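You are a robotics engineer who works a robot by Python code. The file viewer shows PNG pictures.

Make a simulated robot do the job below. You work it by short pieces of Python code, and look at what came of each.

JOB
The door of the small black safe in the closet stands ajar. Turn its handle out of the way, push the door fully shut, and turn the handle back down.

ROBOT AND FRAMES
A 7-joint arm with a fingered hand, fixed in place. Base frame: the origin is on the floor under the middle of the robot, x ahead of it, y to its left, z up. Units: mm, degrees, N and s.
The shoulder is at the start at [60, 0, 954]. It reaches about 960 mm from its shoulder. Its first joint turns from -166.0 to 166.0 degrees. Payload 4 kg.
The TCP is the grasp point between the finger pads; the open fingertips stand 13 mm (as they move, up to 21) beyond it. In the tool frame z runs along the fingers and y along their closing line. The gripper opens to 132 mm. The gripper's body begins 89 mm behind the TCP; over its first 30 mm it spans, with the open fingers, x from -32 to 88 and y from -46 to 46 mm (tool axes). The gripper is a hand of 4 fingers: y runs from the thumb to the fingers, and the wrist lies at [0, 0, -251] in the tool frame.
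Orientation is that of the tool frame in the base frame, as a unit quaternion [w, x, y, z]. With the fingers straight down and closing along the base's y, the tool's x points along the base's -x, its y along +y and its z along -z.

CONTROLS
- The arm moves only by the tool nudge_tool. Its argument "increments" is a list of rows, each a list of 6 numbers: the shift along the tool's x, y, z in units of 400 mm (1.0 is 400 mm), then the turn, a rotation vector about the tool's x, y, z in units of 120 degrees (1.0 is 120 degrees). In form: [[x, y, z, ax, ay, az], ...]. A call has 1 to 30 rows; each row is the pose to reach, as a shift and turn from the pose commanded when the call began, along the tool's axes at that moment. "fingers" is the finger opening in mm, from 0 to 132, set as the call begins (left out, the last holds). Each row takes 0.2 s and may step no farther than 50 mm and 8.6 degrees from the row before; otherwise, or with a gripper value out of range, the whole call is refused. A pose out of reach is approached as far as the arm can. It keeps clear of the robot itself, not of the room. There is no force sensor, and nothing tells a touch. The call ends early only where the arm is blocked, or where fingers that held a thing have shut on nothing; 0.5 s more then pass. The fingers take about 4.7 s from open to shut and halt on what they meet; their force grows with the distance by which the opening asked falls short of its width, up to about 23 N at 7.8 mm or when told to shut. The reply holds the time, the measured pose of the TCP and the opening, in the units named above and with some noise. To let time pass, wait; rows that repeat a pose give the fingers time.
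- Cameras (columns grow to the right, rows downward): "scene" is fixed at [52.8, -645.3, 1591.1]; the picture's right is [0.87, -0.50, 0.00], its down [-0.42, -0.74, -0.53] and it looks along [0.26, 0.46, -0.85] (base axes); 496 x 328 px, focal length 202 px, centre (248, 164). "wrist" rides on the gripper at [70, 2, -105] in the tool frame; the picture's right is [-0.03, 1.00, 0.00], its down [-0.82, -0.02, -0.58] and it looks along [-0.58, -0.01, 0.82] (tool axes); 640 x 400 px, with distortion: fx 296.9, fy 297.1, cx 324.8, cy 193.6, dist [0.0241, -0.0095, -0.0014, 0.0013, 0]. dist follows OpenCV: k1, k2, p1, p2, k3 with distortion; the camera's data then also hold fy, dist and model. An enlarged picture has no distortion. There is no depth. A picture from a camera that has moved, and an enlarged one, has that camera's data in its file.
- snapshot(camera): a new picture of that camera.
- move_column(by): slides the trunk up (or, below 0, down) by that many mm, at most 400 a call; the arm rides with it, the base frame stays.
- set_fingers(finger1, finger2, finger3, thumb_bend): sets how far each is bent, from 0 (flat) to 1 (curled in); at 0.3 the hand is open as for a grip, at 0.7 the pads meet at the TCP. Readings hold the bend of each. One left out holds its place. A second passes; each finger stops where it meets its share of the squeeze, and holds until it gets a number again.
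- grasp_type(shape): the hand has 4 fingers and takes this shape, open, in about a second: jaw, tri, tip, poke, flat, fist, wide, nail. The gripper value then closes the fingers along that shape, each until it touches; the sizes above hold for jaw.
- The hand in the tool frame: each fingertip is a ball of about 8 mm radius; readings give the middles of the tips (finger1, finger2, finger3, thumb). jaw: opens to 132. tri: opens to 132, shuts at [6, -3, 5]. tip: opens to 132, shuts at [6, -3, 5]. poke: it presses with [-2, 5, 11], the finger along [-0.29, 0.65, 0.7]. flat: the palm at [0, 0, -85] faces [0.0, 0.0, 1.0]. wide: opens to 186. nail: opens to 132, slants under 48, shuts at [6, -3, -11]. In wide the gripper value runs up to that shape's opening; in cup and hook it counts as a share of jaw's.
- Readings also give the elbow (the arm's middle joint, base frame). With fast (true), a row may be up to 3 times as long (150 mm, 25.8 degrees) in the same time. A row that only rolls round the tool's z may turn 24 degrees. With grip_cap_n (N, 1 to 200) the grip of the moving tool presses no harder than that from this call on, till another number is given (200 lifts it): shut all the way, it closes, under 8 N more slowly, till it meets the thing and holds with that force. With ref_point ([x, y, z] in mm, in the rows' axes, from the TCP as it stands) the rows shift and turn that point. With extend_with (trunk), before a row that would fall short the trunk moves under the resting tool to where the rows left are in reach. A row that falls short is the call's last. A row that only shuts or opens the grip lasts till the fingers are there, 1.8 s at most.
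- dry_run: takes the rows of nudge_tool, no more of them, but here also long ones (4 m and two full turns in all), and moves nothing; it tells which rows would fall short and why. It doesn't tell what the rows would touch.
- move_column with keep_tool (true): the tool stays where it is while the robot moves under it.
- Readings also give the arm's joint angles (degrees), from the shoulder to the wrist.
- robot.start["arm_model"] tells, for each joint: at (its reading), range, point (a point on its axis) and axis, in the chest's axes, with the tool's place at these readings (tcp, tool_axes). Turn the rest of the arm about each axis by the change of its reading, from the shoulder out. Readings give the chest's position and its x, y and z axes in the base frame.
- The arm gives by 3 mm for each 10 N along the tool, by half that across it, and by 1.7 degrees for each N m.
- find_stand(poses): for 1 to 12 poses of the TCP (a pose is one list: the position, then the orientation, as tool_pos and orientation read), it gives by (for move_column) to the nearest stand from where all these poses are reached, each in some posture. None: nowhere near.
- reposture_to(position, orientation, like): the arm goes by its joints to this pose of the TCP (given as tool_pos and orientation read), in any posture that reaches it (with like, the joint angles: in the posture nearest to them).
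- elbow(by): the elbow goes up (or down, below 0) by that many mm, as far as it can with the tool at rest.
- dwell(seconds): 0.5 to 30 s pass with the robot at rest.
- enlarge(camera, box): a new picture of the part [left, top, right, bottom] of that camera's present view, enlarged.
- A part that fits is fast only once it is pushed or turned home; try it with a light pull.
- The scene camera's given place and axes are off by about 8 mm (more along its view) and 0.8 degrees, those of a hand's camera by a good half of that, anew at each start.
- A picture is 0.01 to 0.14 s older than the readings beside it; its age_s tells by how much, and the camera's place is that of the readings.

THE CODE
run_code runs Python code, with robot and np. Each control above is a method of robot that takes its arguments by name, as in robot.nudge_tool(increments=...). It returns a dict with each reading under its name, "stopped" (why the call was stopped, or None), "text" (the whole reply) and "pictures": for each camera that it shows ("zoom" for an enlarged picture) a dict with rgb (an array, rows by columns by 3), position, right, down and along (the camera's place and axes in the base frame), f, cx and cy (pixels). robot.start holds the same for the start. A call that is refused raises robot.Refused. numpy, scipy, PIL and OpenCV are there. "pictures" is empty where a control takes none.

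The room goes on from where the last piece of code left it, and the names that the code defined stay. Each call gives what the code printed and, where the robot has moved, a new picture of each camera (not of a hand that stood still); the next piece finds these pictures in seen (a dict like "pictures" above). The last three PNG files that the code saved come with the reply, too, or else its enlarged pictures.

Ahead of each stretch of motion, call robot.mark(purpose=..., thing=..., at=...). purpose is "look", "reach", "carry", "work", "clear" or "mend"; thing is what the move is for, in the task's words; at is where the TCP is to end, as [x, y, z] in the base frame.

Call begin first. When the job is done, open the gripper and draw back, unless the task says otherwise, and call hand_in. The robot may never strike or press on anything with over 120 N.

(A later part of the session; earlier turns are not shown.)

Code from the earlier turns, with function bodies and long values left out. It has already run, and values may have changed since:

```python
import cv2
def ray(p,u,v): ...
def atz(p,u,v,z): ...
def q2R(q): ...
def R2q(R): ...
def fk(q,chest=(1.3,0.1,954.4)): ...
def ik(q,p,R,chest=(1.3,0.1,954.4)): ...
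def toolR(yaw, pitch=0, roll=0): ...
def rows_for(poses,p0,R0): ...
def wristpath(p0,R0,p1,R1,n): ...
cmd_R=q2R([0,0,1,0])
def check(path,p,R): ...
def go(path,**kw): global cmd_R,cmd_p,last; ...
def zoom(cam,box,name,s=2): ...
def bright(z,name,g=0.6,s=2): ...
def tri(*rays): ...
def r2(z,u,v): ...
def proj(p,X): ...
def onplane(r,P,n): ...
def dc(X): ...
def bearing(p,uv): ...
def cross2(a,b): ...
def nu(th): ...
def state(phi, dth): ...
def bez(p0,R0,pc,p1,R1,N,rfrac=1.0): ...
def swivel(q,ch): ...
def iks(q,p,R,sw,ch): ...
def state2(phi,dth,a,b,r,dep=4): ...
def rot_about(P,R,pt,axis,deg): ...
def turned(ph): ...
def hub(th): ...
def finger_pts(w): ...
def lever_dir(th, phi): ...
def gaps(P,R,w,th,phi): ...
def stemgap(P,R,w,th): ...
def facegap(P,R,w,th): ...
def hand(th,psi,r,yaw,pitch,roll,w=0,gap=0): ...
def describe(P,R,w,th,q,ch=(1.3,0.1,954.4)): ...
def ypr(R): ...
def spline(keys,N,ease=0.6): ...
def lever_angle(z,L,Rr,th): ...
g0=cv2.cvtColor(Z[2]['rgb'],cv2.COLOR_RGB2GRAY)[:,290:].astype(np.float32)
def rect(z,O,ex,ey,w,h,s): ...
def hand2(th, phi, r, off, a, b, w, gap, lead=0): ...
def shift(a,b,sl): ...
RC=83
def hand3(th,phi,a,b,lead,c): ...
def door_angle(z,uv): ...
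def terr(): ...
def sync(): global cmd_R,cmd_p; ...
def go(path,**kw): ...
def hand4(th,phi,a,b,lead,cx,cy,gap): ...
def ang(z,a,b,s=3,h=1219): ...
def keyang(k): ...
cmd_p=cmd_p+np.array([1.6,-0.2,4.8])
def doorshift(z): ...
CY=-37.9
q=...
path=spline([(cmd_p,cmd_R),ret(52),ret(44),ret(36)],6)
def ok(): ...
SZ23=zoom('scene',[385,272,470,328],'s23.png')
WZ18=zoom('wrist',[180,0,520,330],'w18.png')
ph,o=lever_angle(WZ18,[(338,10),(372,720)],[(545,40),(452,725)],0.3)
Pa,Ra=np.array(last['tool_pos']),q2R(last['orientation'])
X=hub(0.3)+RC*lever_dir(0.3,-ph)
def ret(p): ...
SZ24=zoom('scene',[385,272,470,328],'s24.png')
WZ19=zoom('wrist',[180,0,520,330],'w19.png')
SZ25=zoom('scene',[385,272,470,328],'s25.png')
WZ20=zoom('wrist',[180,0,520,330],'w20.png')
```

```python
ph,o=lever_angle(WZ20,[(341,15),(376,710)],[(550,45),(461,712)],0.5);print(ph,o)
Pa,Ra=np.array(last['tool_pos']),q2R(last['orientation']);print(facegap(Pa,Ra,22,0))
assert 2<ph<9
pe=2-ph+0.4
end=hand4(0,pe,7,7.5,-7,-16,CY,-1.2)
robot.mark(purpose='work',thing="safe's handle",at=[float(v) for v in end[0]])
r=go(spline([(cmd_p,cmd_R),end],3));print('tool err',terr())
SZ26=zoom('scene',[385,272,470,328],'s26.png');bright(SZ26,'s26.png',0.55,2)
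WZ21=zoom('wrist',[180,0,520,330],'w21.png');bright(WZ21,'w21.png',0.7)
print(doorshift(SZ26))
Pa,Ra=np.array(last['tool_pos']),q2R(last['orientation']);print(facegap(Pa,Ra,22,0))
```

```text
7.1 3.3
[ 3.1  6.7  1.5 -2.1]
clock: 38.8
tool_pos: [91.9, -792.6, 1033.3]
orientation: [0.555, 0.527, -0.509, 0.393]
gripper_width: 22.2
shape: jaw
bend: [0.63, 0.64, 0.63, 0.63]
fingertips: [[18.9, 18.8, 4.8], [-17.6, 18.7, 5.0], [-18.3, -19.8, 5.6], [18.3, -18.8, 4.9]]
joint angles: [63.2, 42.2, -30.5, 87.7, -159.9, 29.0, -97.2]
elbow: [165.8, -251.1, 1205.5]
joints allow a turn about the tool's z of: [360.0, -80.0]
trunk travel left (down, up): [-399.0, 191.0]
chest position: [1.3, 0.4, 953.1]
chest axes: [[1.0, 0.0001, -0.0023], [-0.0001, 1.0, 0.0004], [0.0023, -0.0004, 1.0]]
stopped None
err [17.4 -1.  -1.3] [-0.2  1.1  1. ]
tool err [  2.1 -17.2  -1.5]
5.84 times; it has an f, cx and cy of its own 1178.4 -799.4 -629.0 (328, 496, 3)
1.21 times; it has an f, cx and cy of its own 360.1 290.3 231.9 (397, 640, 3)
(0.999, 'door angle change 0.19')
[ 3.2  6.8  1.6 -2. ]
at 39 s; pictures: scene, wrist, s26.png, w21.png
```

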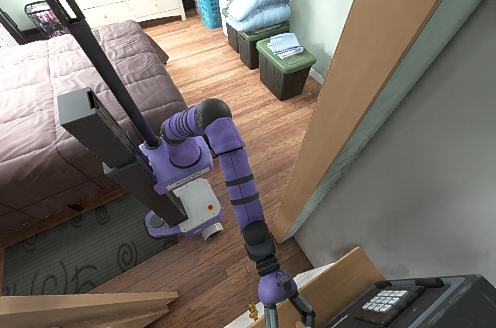

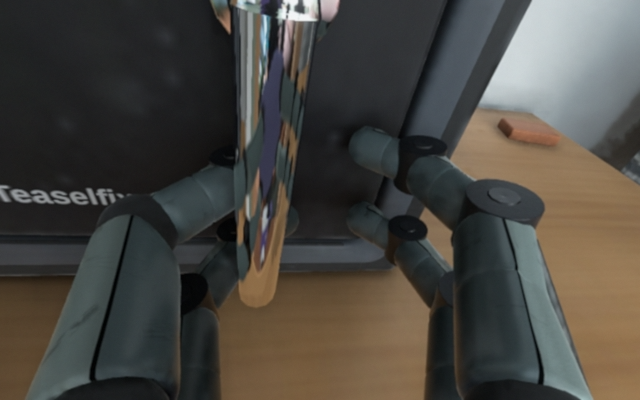

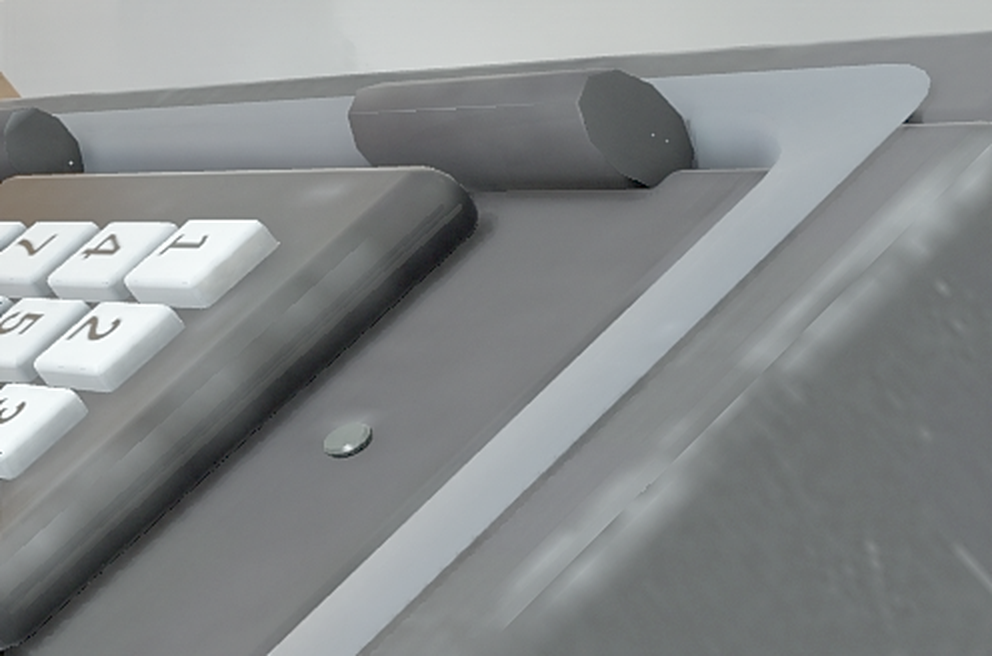

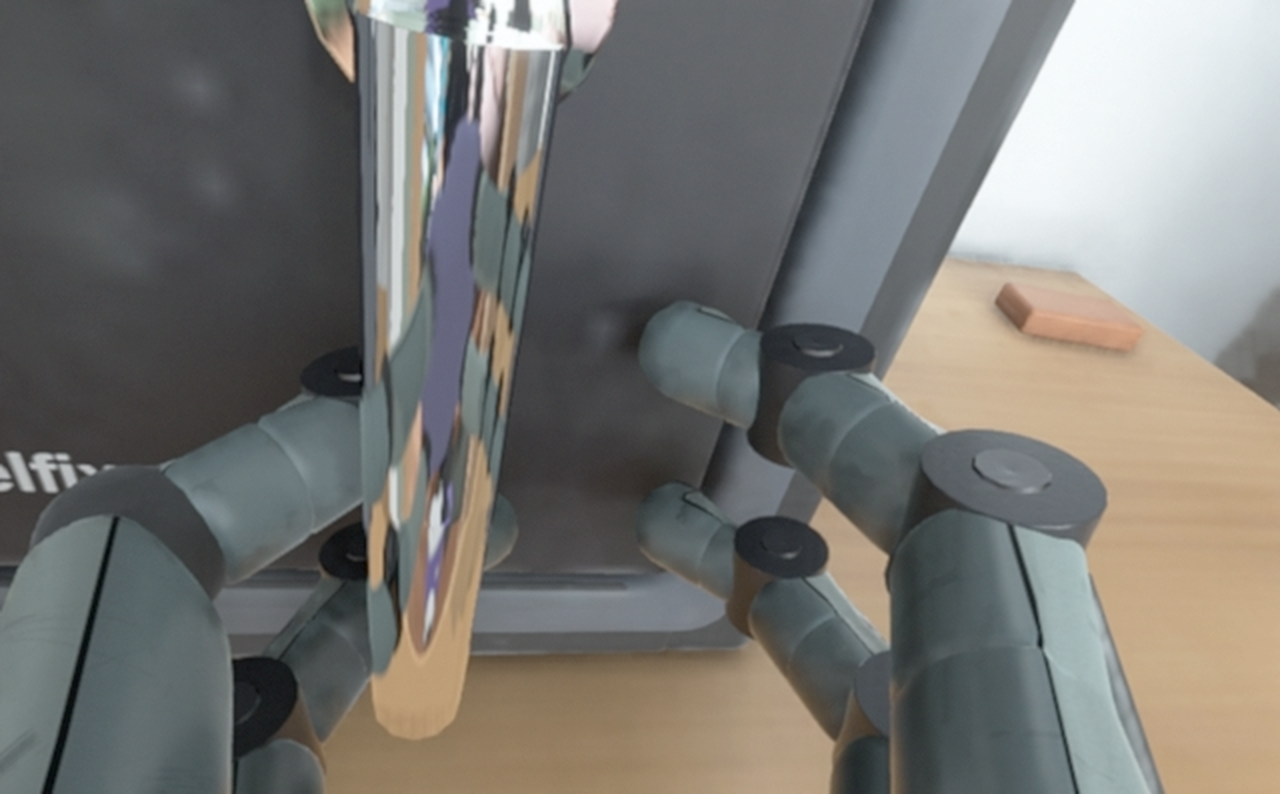

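```python
print(lever_angle(WZ21,[(354,20),(373,710)],[(567,55),(458,712)],0.5))
nn,uu=nu(0.5)
a=onplane(r2(WZ21,872,0),hub(0.5)-41*nn,nn);b=onplane(r2(WZ21,703,480),hub(0.5)-41*nn,nn);print('door edge as reference',a,b,np.degrees(np.arctan2((b-a)@uu,-(b-a)[2])))
k1=hand4(0,0,7,9,-3,-16,-14,-1.5)
k2=hand4(0,0,7,10,0,-16,-2,8)
k3=hand4(0,0,7,12,0,-16,0,55)
k4=(np.array([140,-655,1055.]),toolR(17,8))
out=spline([(cmd_p,cmd_R),k1,k2,k3,k4],12,0.7);print(check(out,cmd_p,cmd_R))
q=last['joint angles']
for i,(P,R) in enumerate(out):
    w=min(90,22+28*0.2*(i+1));q=ik(q,P,R);print(P,q[3:],int(w),gaps(P,R,w,0.3,0)[0],facegap(P,R,w,0).min().round(1),round(stemgap(P,R,w,0)))
print(robot.dry_run(increments=rows_for(out,cmd_p,cmd_R))['text'])
```

```text
(np.float64(1.3), 3.3)
door edge as reference [  60.8 -805.5 1100.3] [  60.5 -805.5 1012.6] -0.21660241515154716
(np.float64(22.80601853184459), np.float64(3.5210961989126996))
[  80.5 -791.5 1032.5] [  87.8 -161.2   27.7  -96.1] 27 [ 48.5  51.8 -15.1  -8.2] -1.7 32
[  89.6 -791.5 1029.6] [  87.5 -158.5   27.3  -95.4] 33 [43.2 44.9 -4.4  0.9] -2.2 34
[ 100.7 -791.4 1027.3] [  87.  -154.9   26.5  -94.8] 38 [35.9 35.7  8.6 11.8] -2.8 36
[ 112.3 -781.3 1026.2] [  88.7 -150.5   26.7  -95. ] 44 [24.7 22.6 15.3 17.3] 6.4 39
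[ 112.9 -762.6 1026.2] [  93.  -149.2   28.7  -95.7] 50 [23.7 23.4  9.6 10. ] 24.1 41
[ 113.2 -739.8 1026.2] [  98.1 -147.7   31.   -96.7] 55 [33.7 35.4 16.4 13.7] 45.8 43
[ 114.8 -719.6 1027.3] [ 102.  -145.3   32.7  -98.3] 61 [48.5 51.1 31.7 27.9] 64.8 50
[ 119.1 -701.1 1031.8] [ 105.1 -141.8   33.6 -101. ] 66 [63.5 66.7 49.3 45.2] 82.0 59
[ 125.  -684.7 1038.3] [ 107.3 -137.5   34.  -104.4] 72 [77.7 81.4 66.4 62.1] 96.9 69
[ 131.2 -671.1 1045.2] [ 108.8 -133.2   34.2 -108.1] 78 [90.3 94.2 81.4 76.9] 108.9 80
[ 136.5 -661.1 1051.1] [ 109.6 -129.4   34.4 -111.4] 83 [100.3 104.5  93.1  88.4] 117.6 89
[ 140. -655. 1055.] [ 110.  -126.9   34.6 -113.7] 89 [107.1 111.4 100.6  95.9] 122.4 96
every row is in reach
fingertips at the last pose, as now bent (base frame): [[120.0, -656.0, 1072.0], [121.0, -652.0, 1036.0], [159.0, -663.0, 1036.0], [155.0, -667.0, 1072.0]]
at 39 s; pictures: scene, wrist
```

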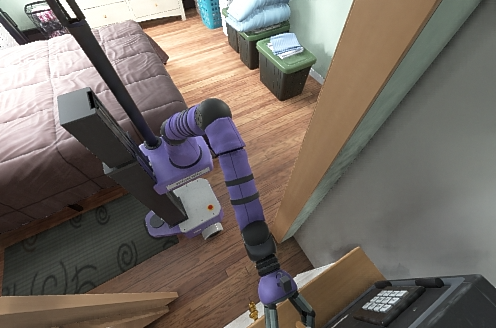

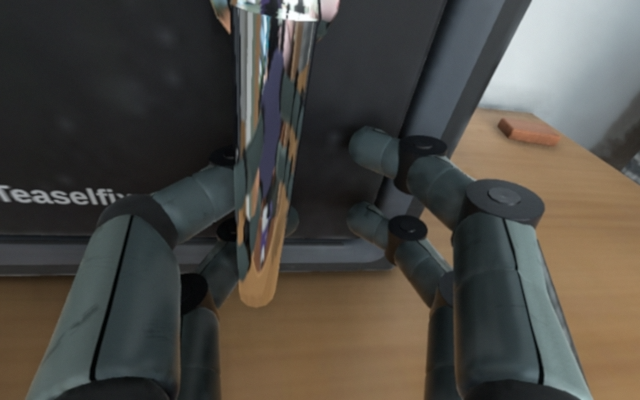

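```python
k1=hand4(0,0,7,9,-3,-16,-14,-2.6)
out=spline([(cmd_p,cmd_R),k1,k2,k3,k4],13,0.7)
robot.mark(purpose='clear',thing="safe's handle",at=[140,-655,1055])
r=go(out,fingers=100)
SZ27=zoom('scene',[385,272,470,328],'s27.png');print(doorshift(SZ27))
SZ28=zoom('scene',[240,230,496,328],'s28.png');bright(SZ28,'s28.png',0.6,2)
WZ22=zoom('wrist',[120,0,520,250],'w22.png');bright(WZ22,'w22.png',0.7)
```

```text
clock: 41.8
tool_pos: [138.6, -653.6, 1053.4]
orientation: [-0.525, -0.446, 0.608, -0.395]
gripper_width: 101.8
shape: jaw
bend: [0.4, 0.4, 0.4, 0.39]
fingertips: [[17.6, 57.2, 5.8], [-18.4, 58.2, 6.7], [-18.1, -57.6, 4.2], [17.7, -58.0, 4.0]]
joint angles: [38.0, 26.9, -40.7, 110.1, -127.5, 34.5, -112.5]
elbow: [199.4, -137.7, 1271.6]
joints allow a turn about the tool's z of: [300.0, -120.0]
trunk travel left (down, up): [-399.0, 191.0]
chest position: [-0.6, -0.4, 953.8]
chest axes: [[1.0, 0.0001, -0.0001], [-0.0001, 1.0, 0.0001], [0.0001, -0.0001, 1.0]]
stopped None
err [-1.4  1.4 -1.6] [0.2 0.1 0.7]
5.84 times; it has an f, cx and cy of its own 1178.4 -799.4 -629.0 (328, 496, 3)
(0.999, 'door angle change -0.00')
1.94 times; it has an f, cx and cy of its own 391.3 15.5 10.2 (328, 496, 3)
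1.60 times; it has an f, cx and cy of its own 475.6 328.3 306.4 (397, 640, 3)
at 42 s; pictures: scene, wrist, s27.png, s28.png, w22.png
```

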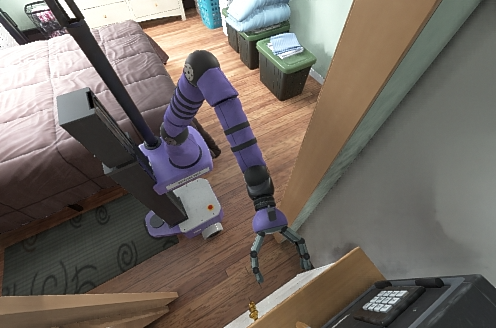

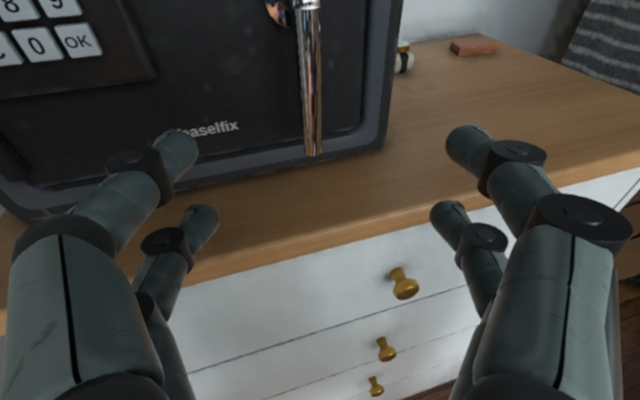

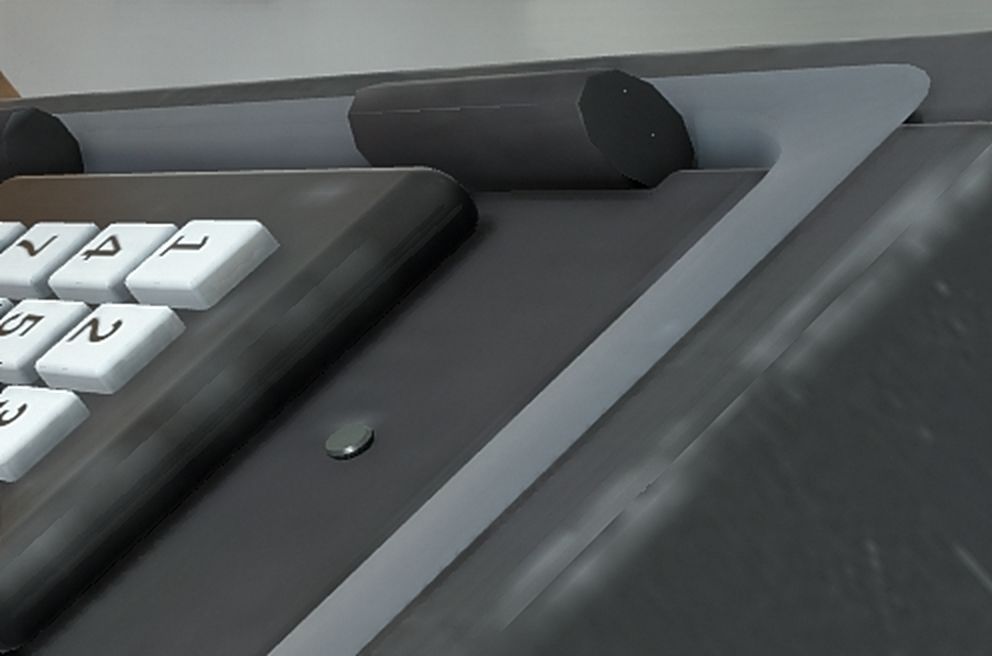

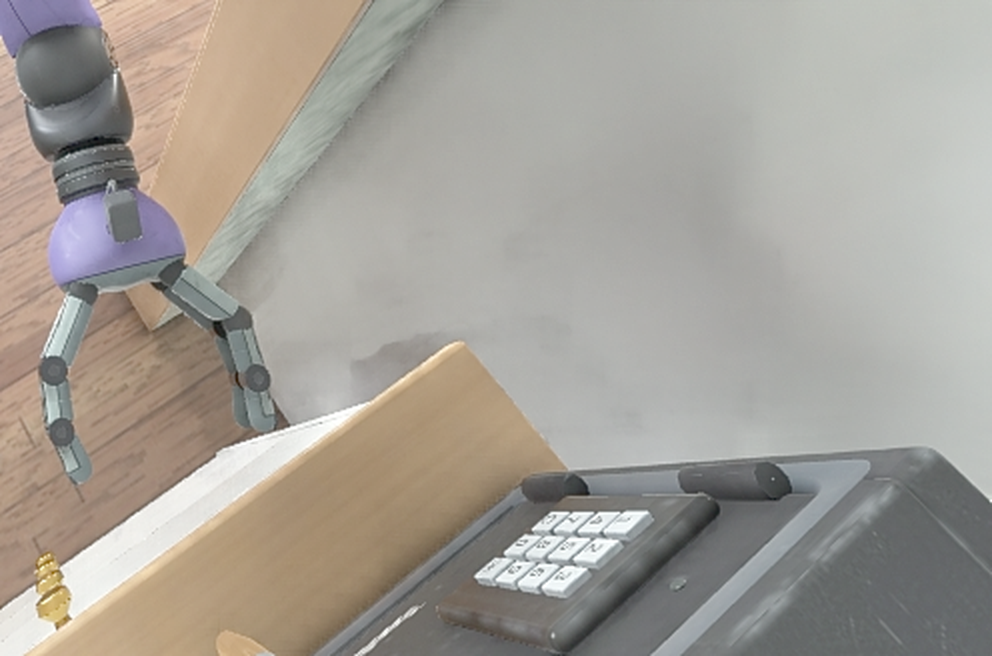

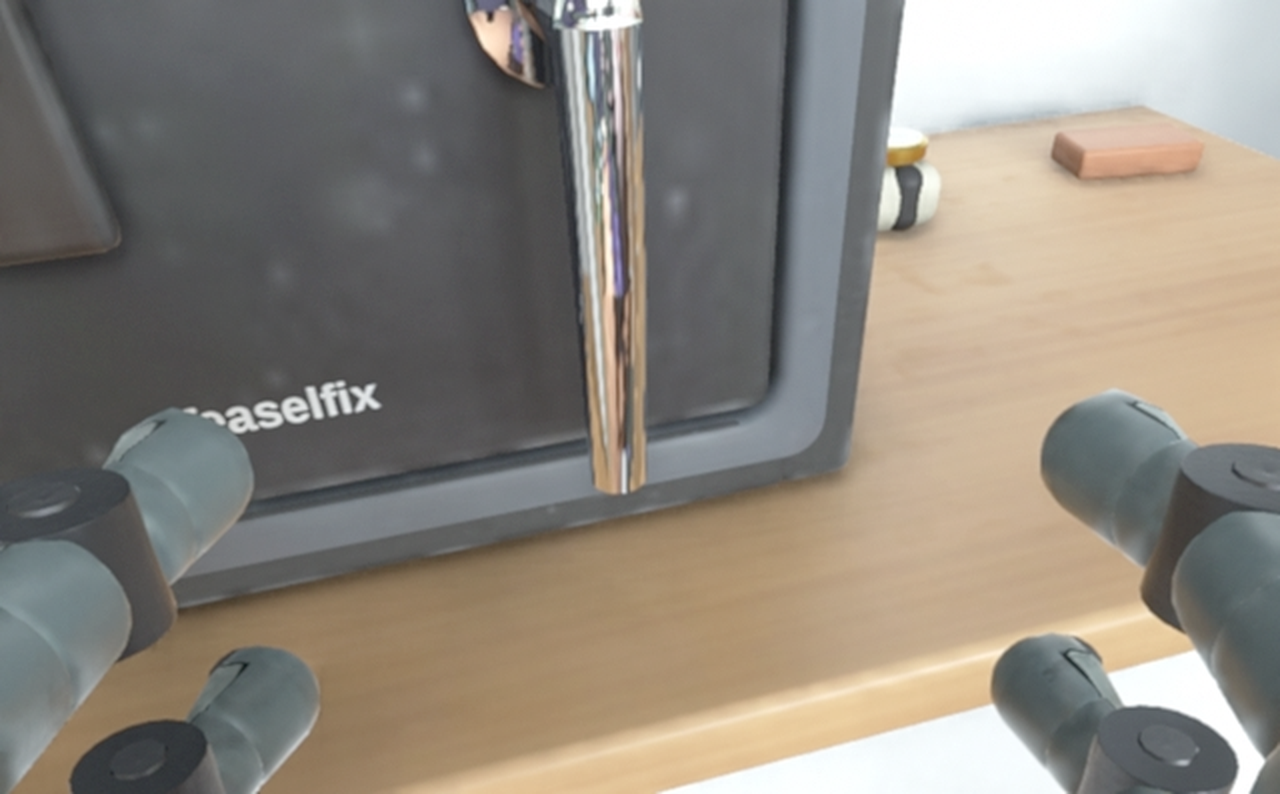

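```python
print(lever_angle(WZ22,[(551,35),(593,480)],[(643,30),(645,480)],0.3))
z=robot.enlarge(camera='scene',box=[410,260,496,328])['pictures']['zoom']
g1=cv2.cvtColor(z['rgb'],cv2.COLOR_RGB2GRAY)[:,290:].astype(np.float32)
print('safe shift px',cv2.findTransformECC(g0,g1,np.eye(2,3,dtype=np.float32),cv2.MOTION_TRANSLATION))
```

```text
(np.float64(1.3), 3.3)
safe shift px (0.9901580500656092, array([[1. , 0. , 0.3],
       [0. , 1. , 0.3]], dtype=float32))
at 42 s; pictures: 119_zoom.png
```

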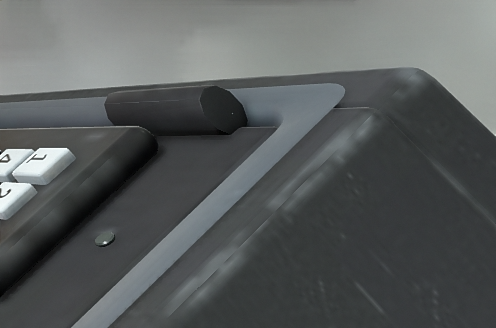

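Request:
hand_in()

```text
Handed in.
```

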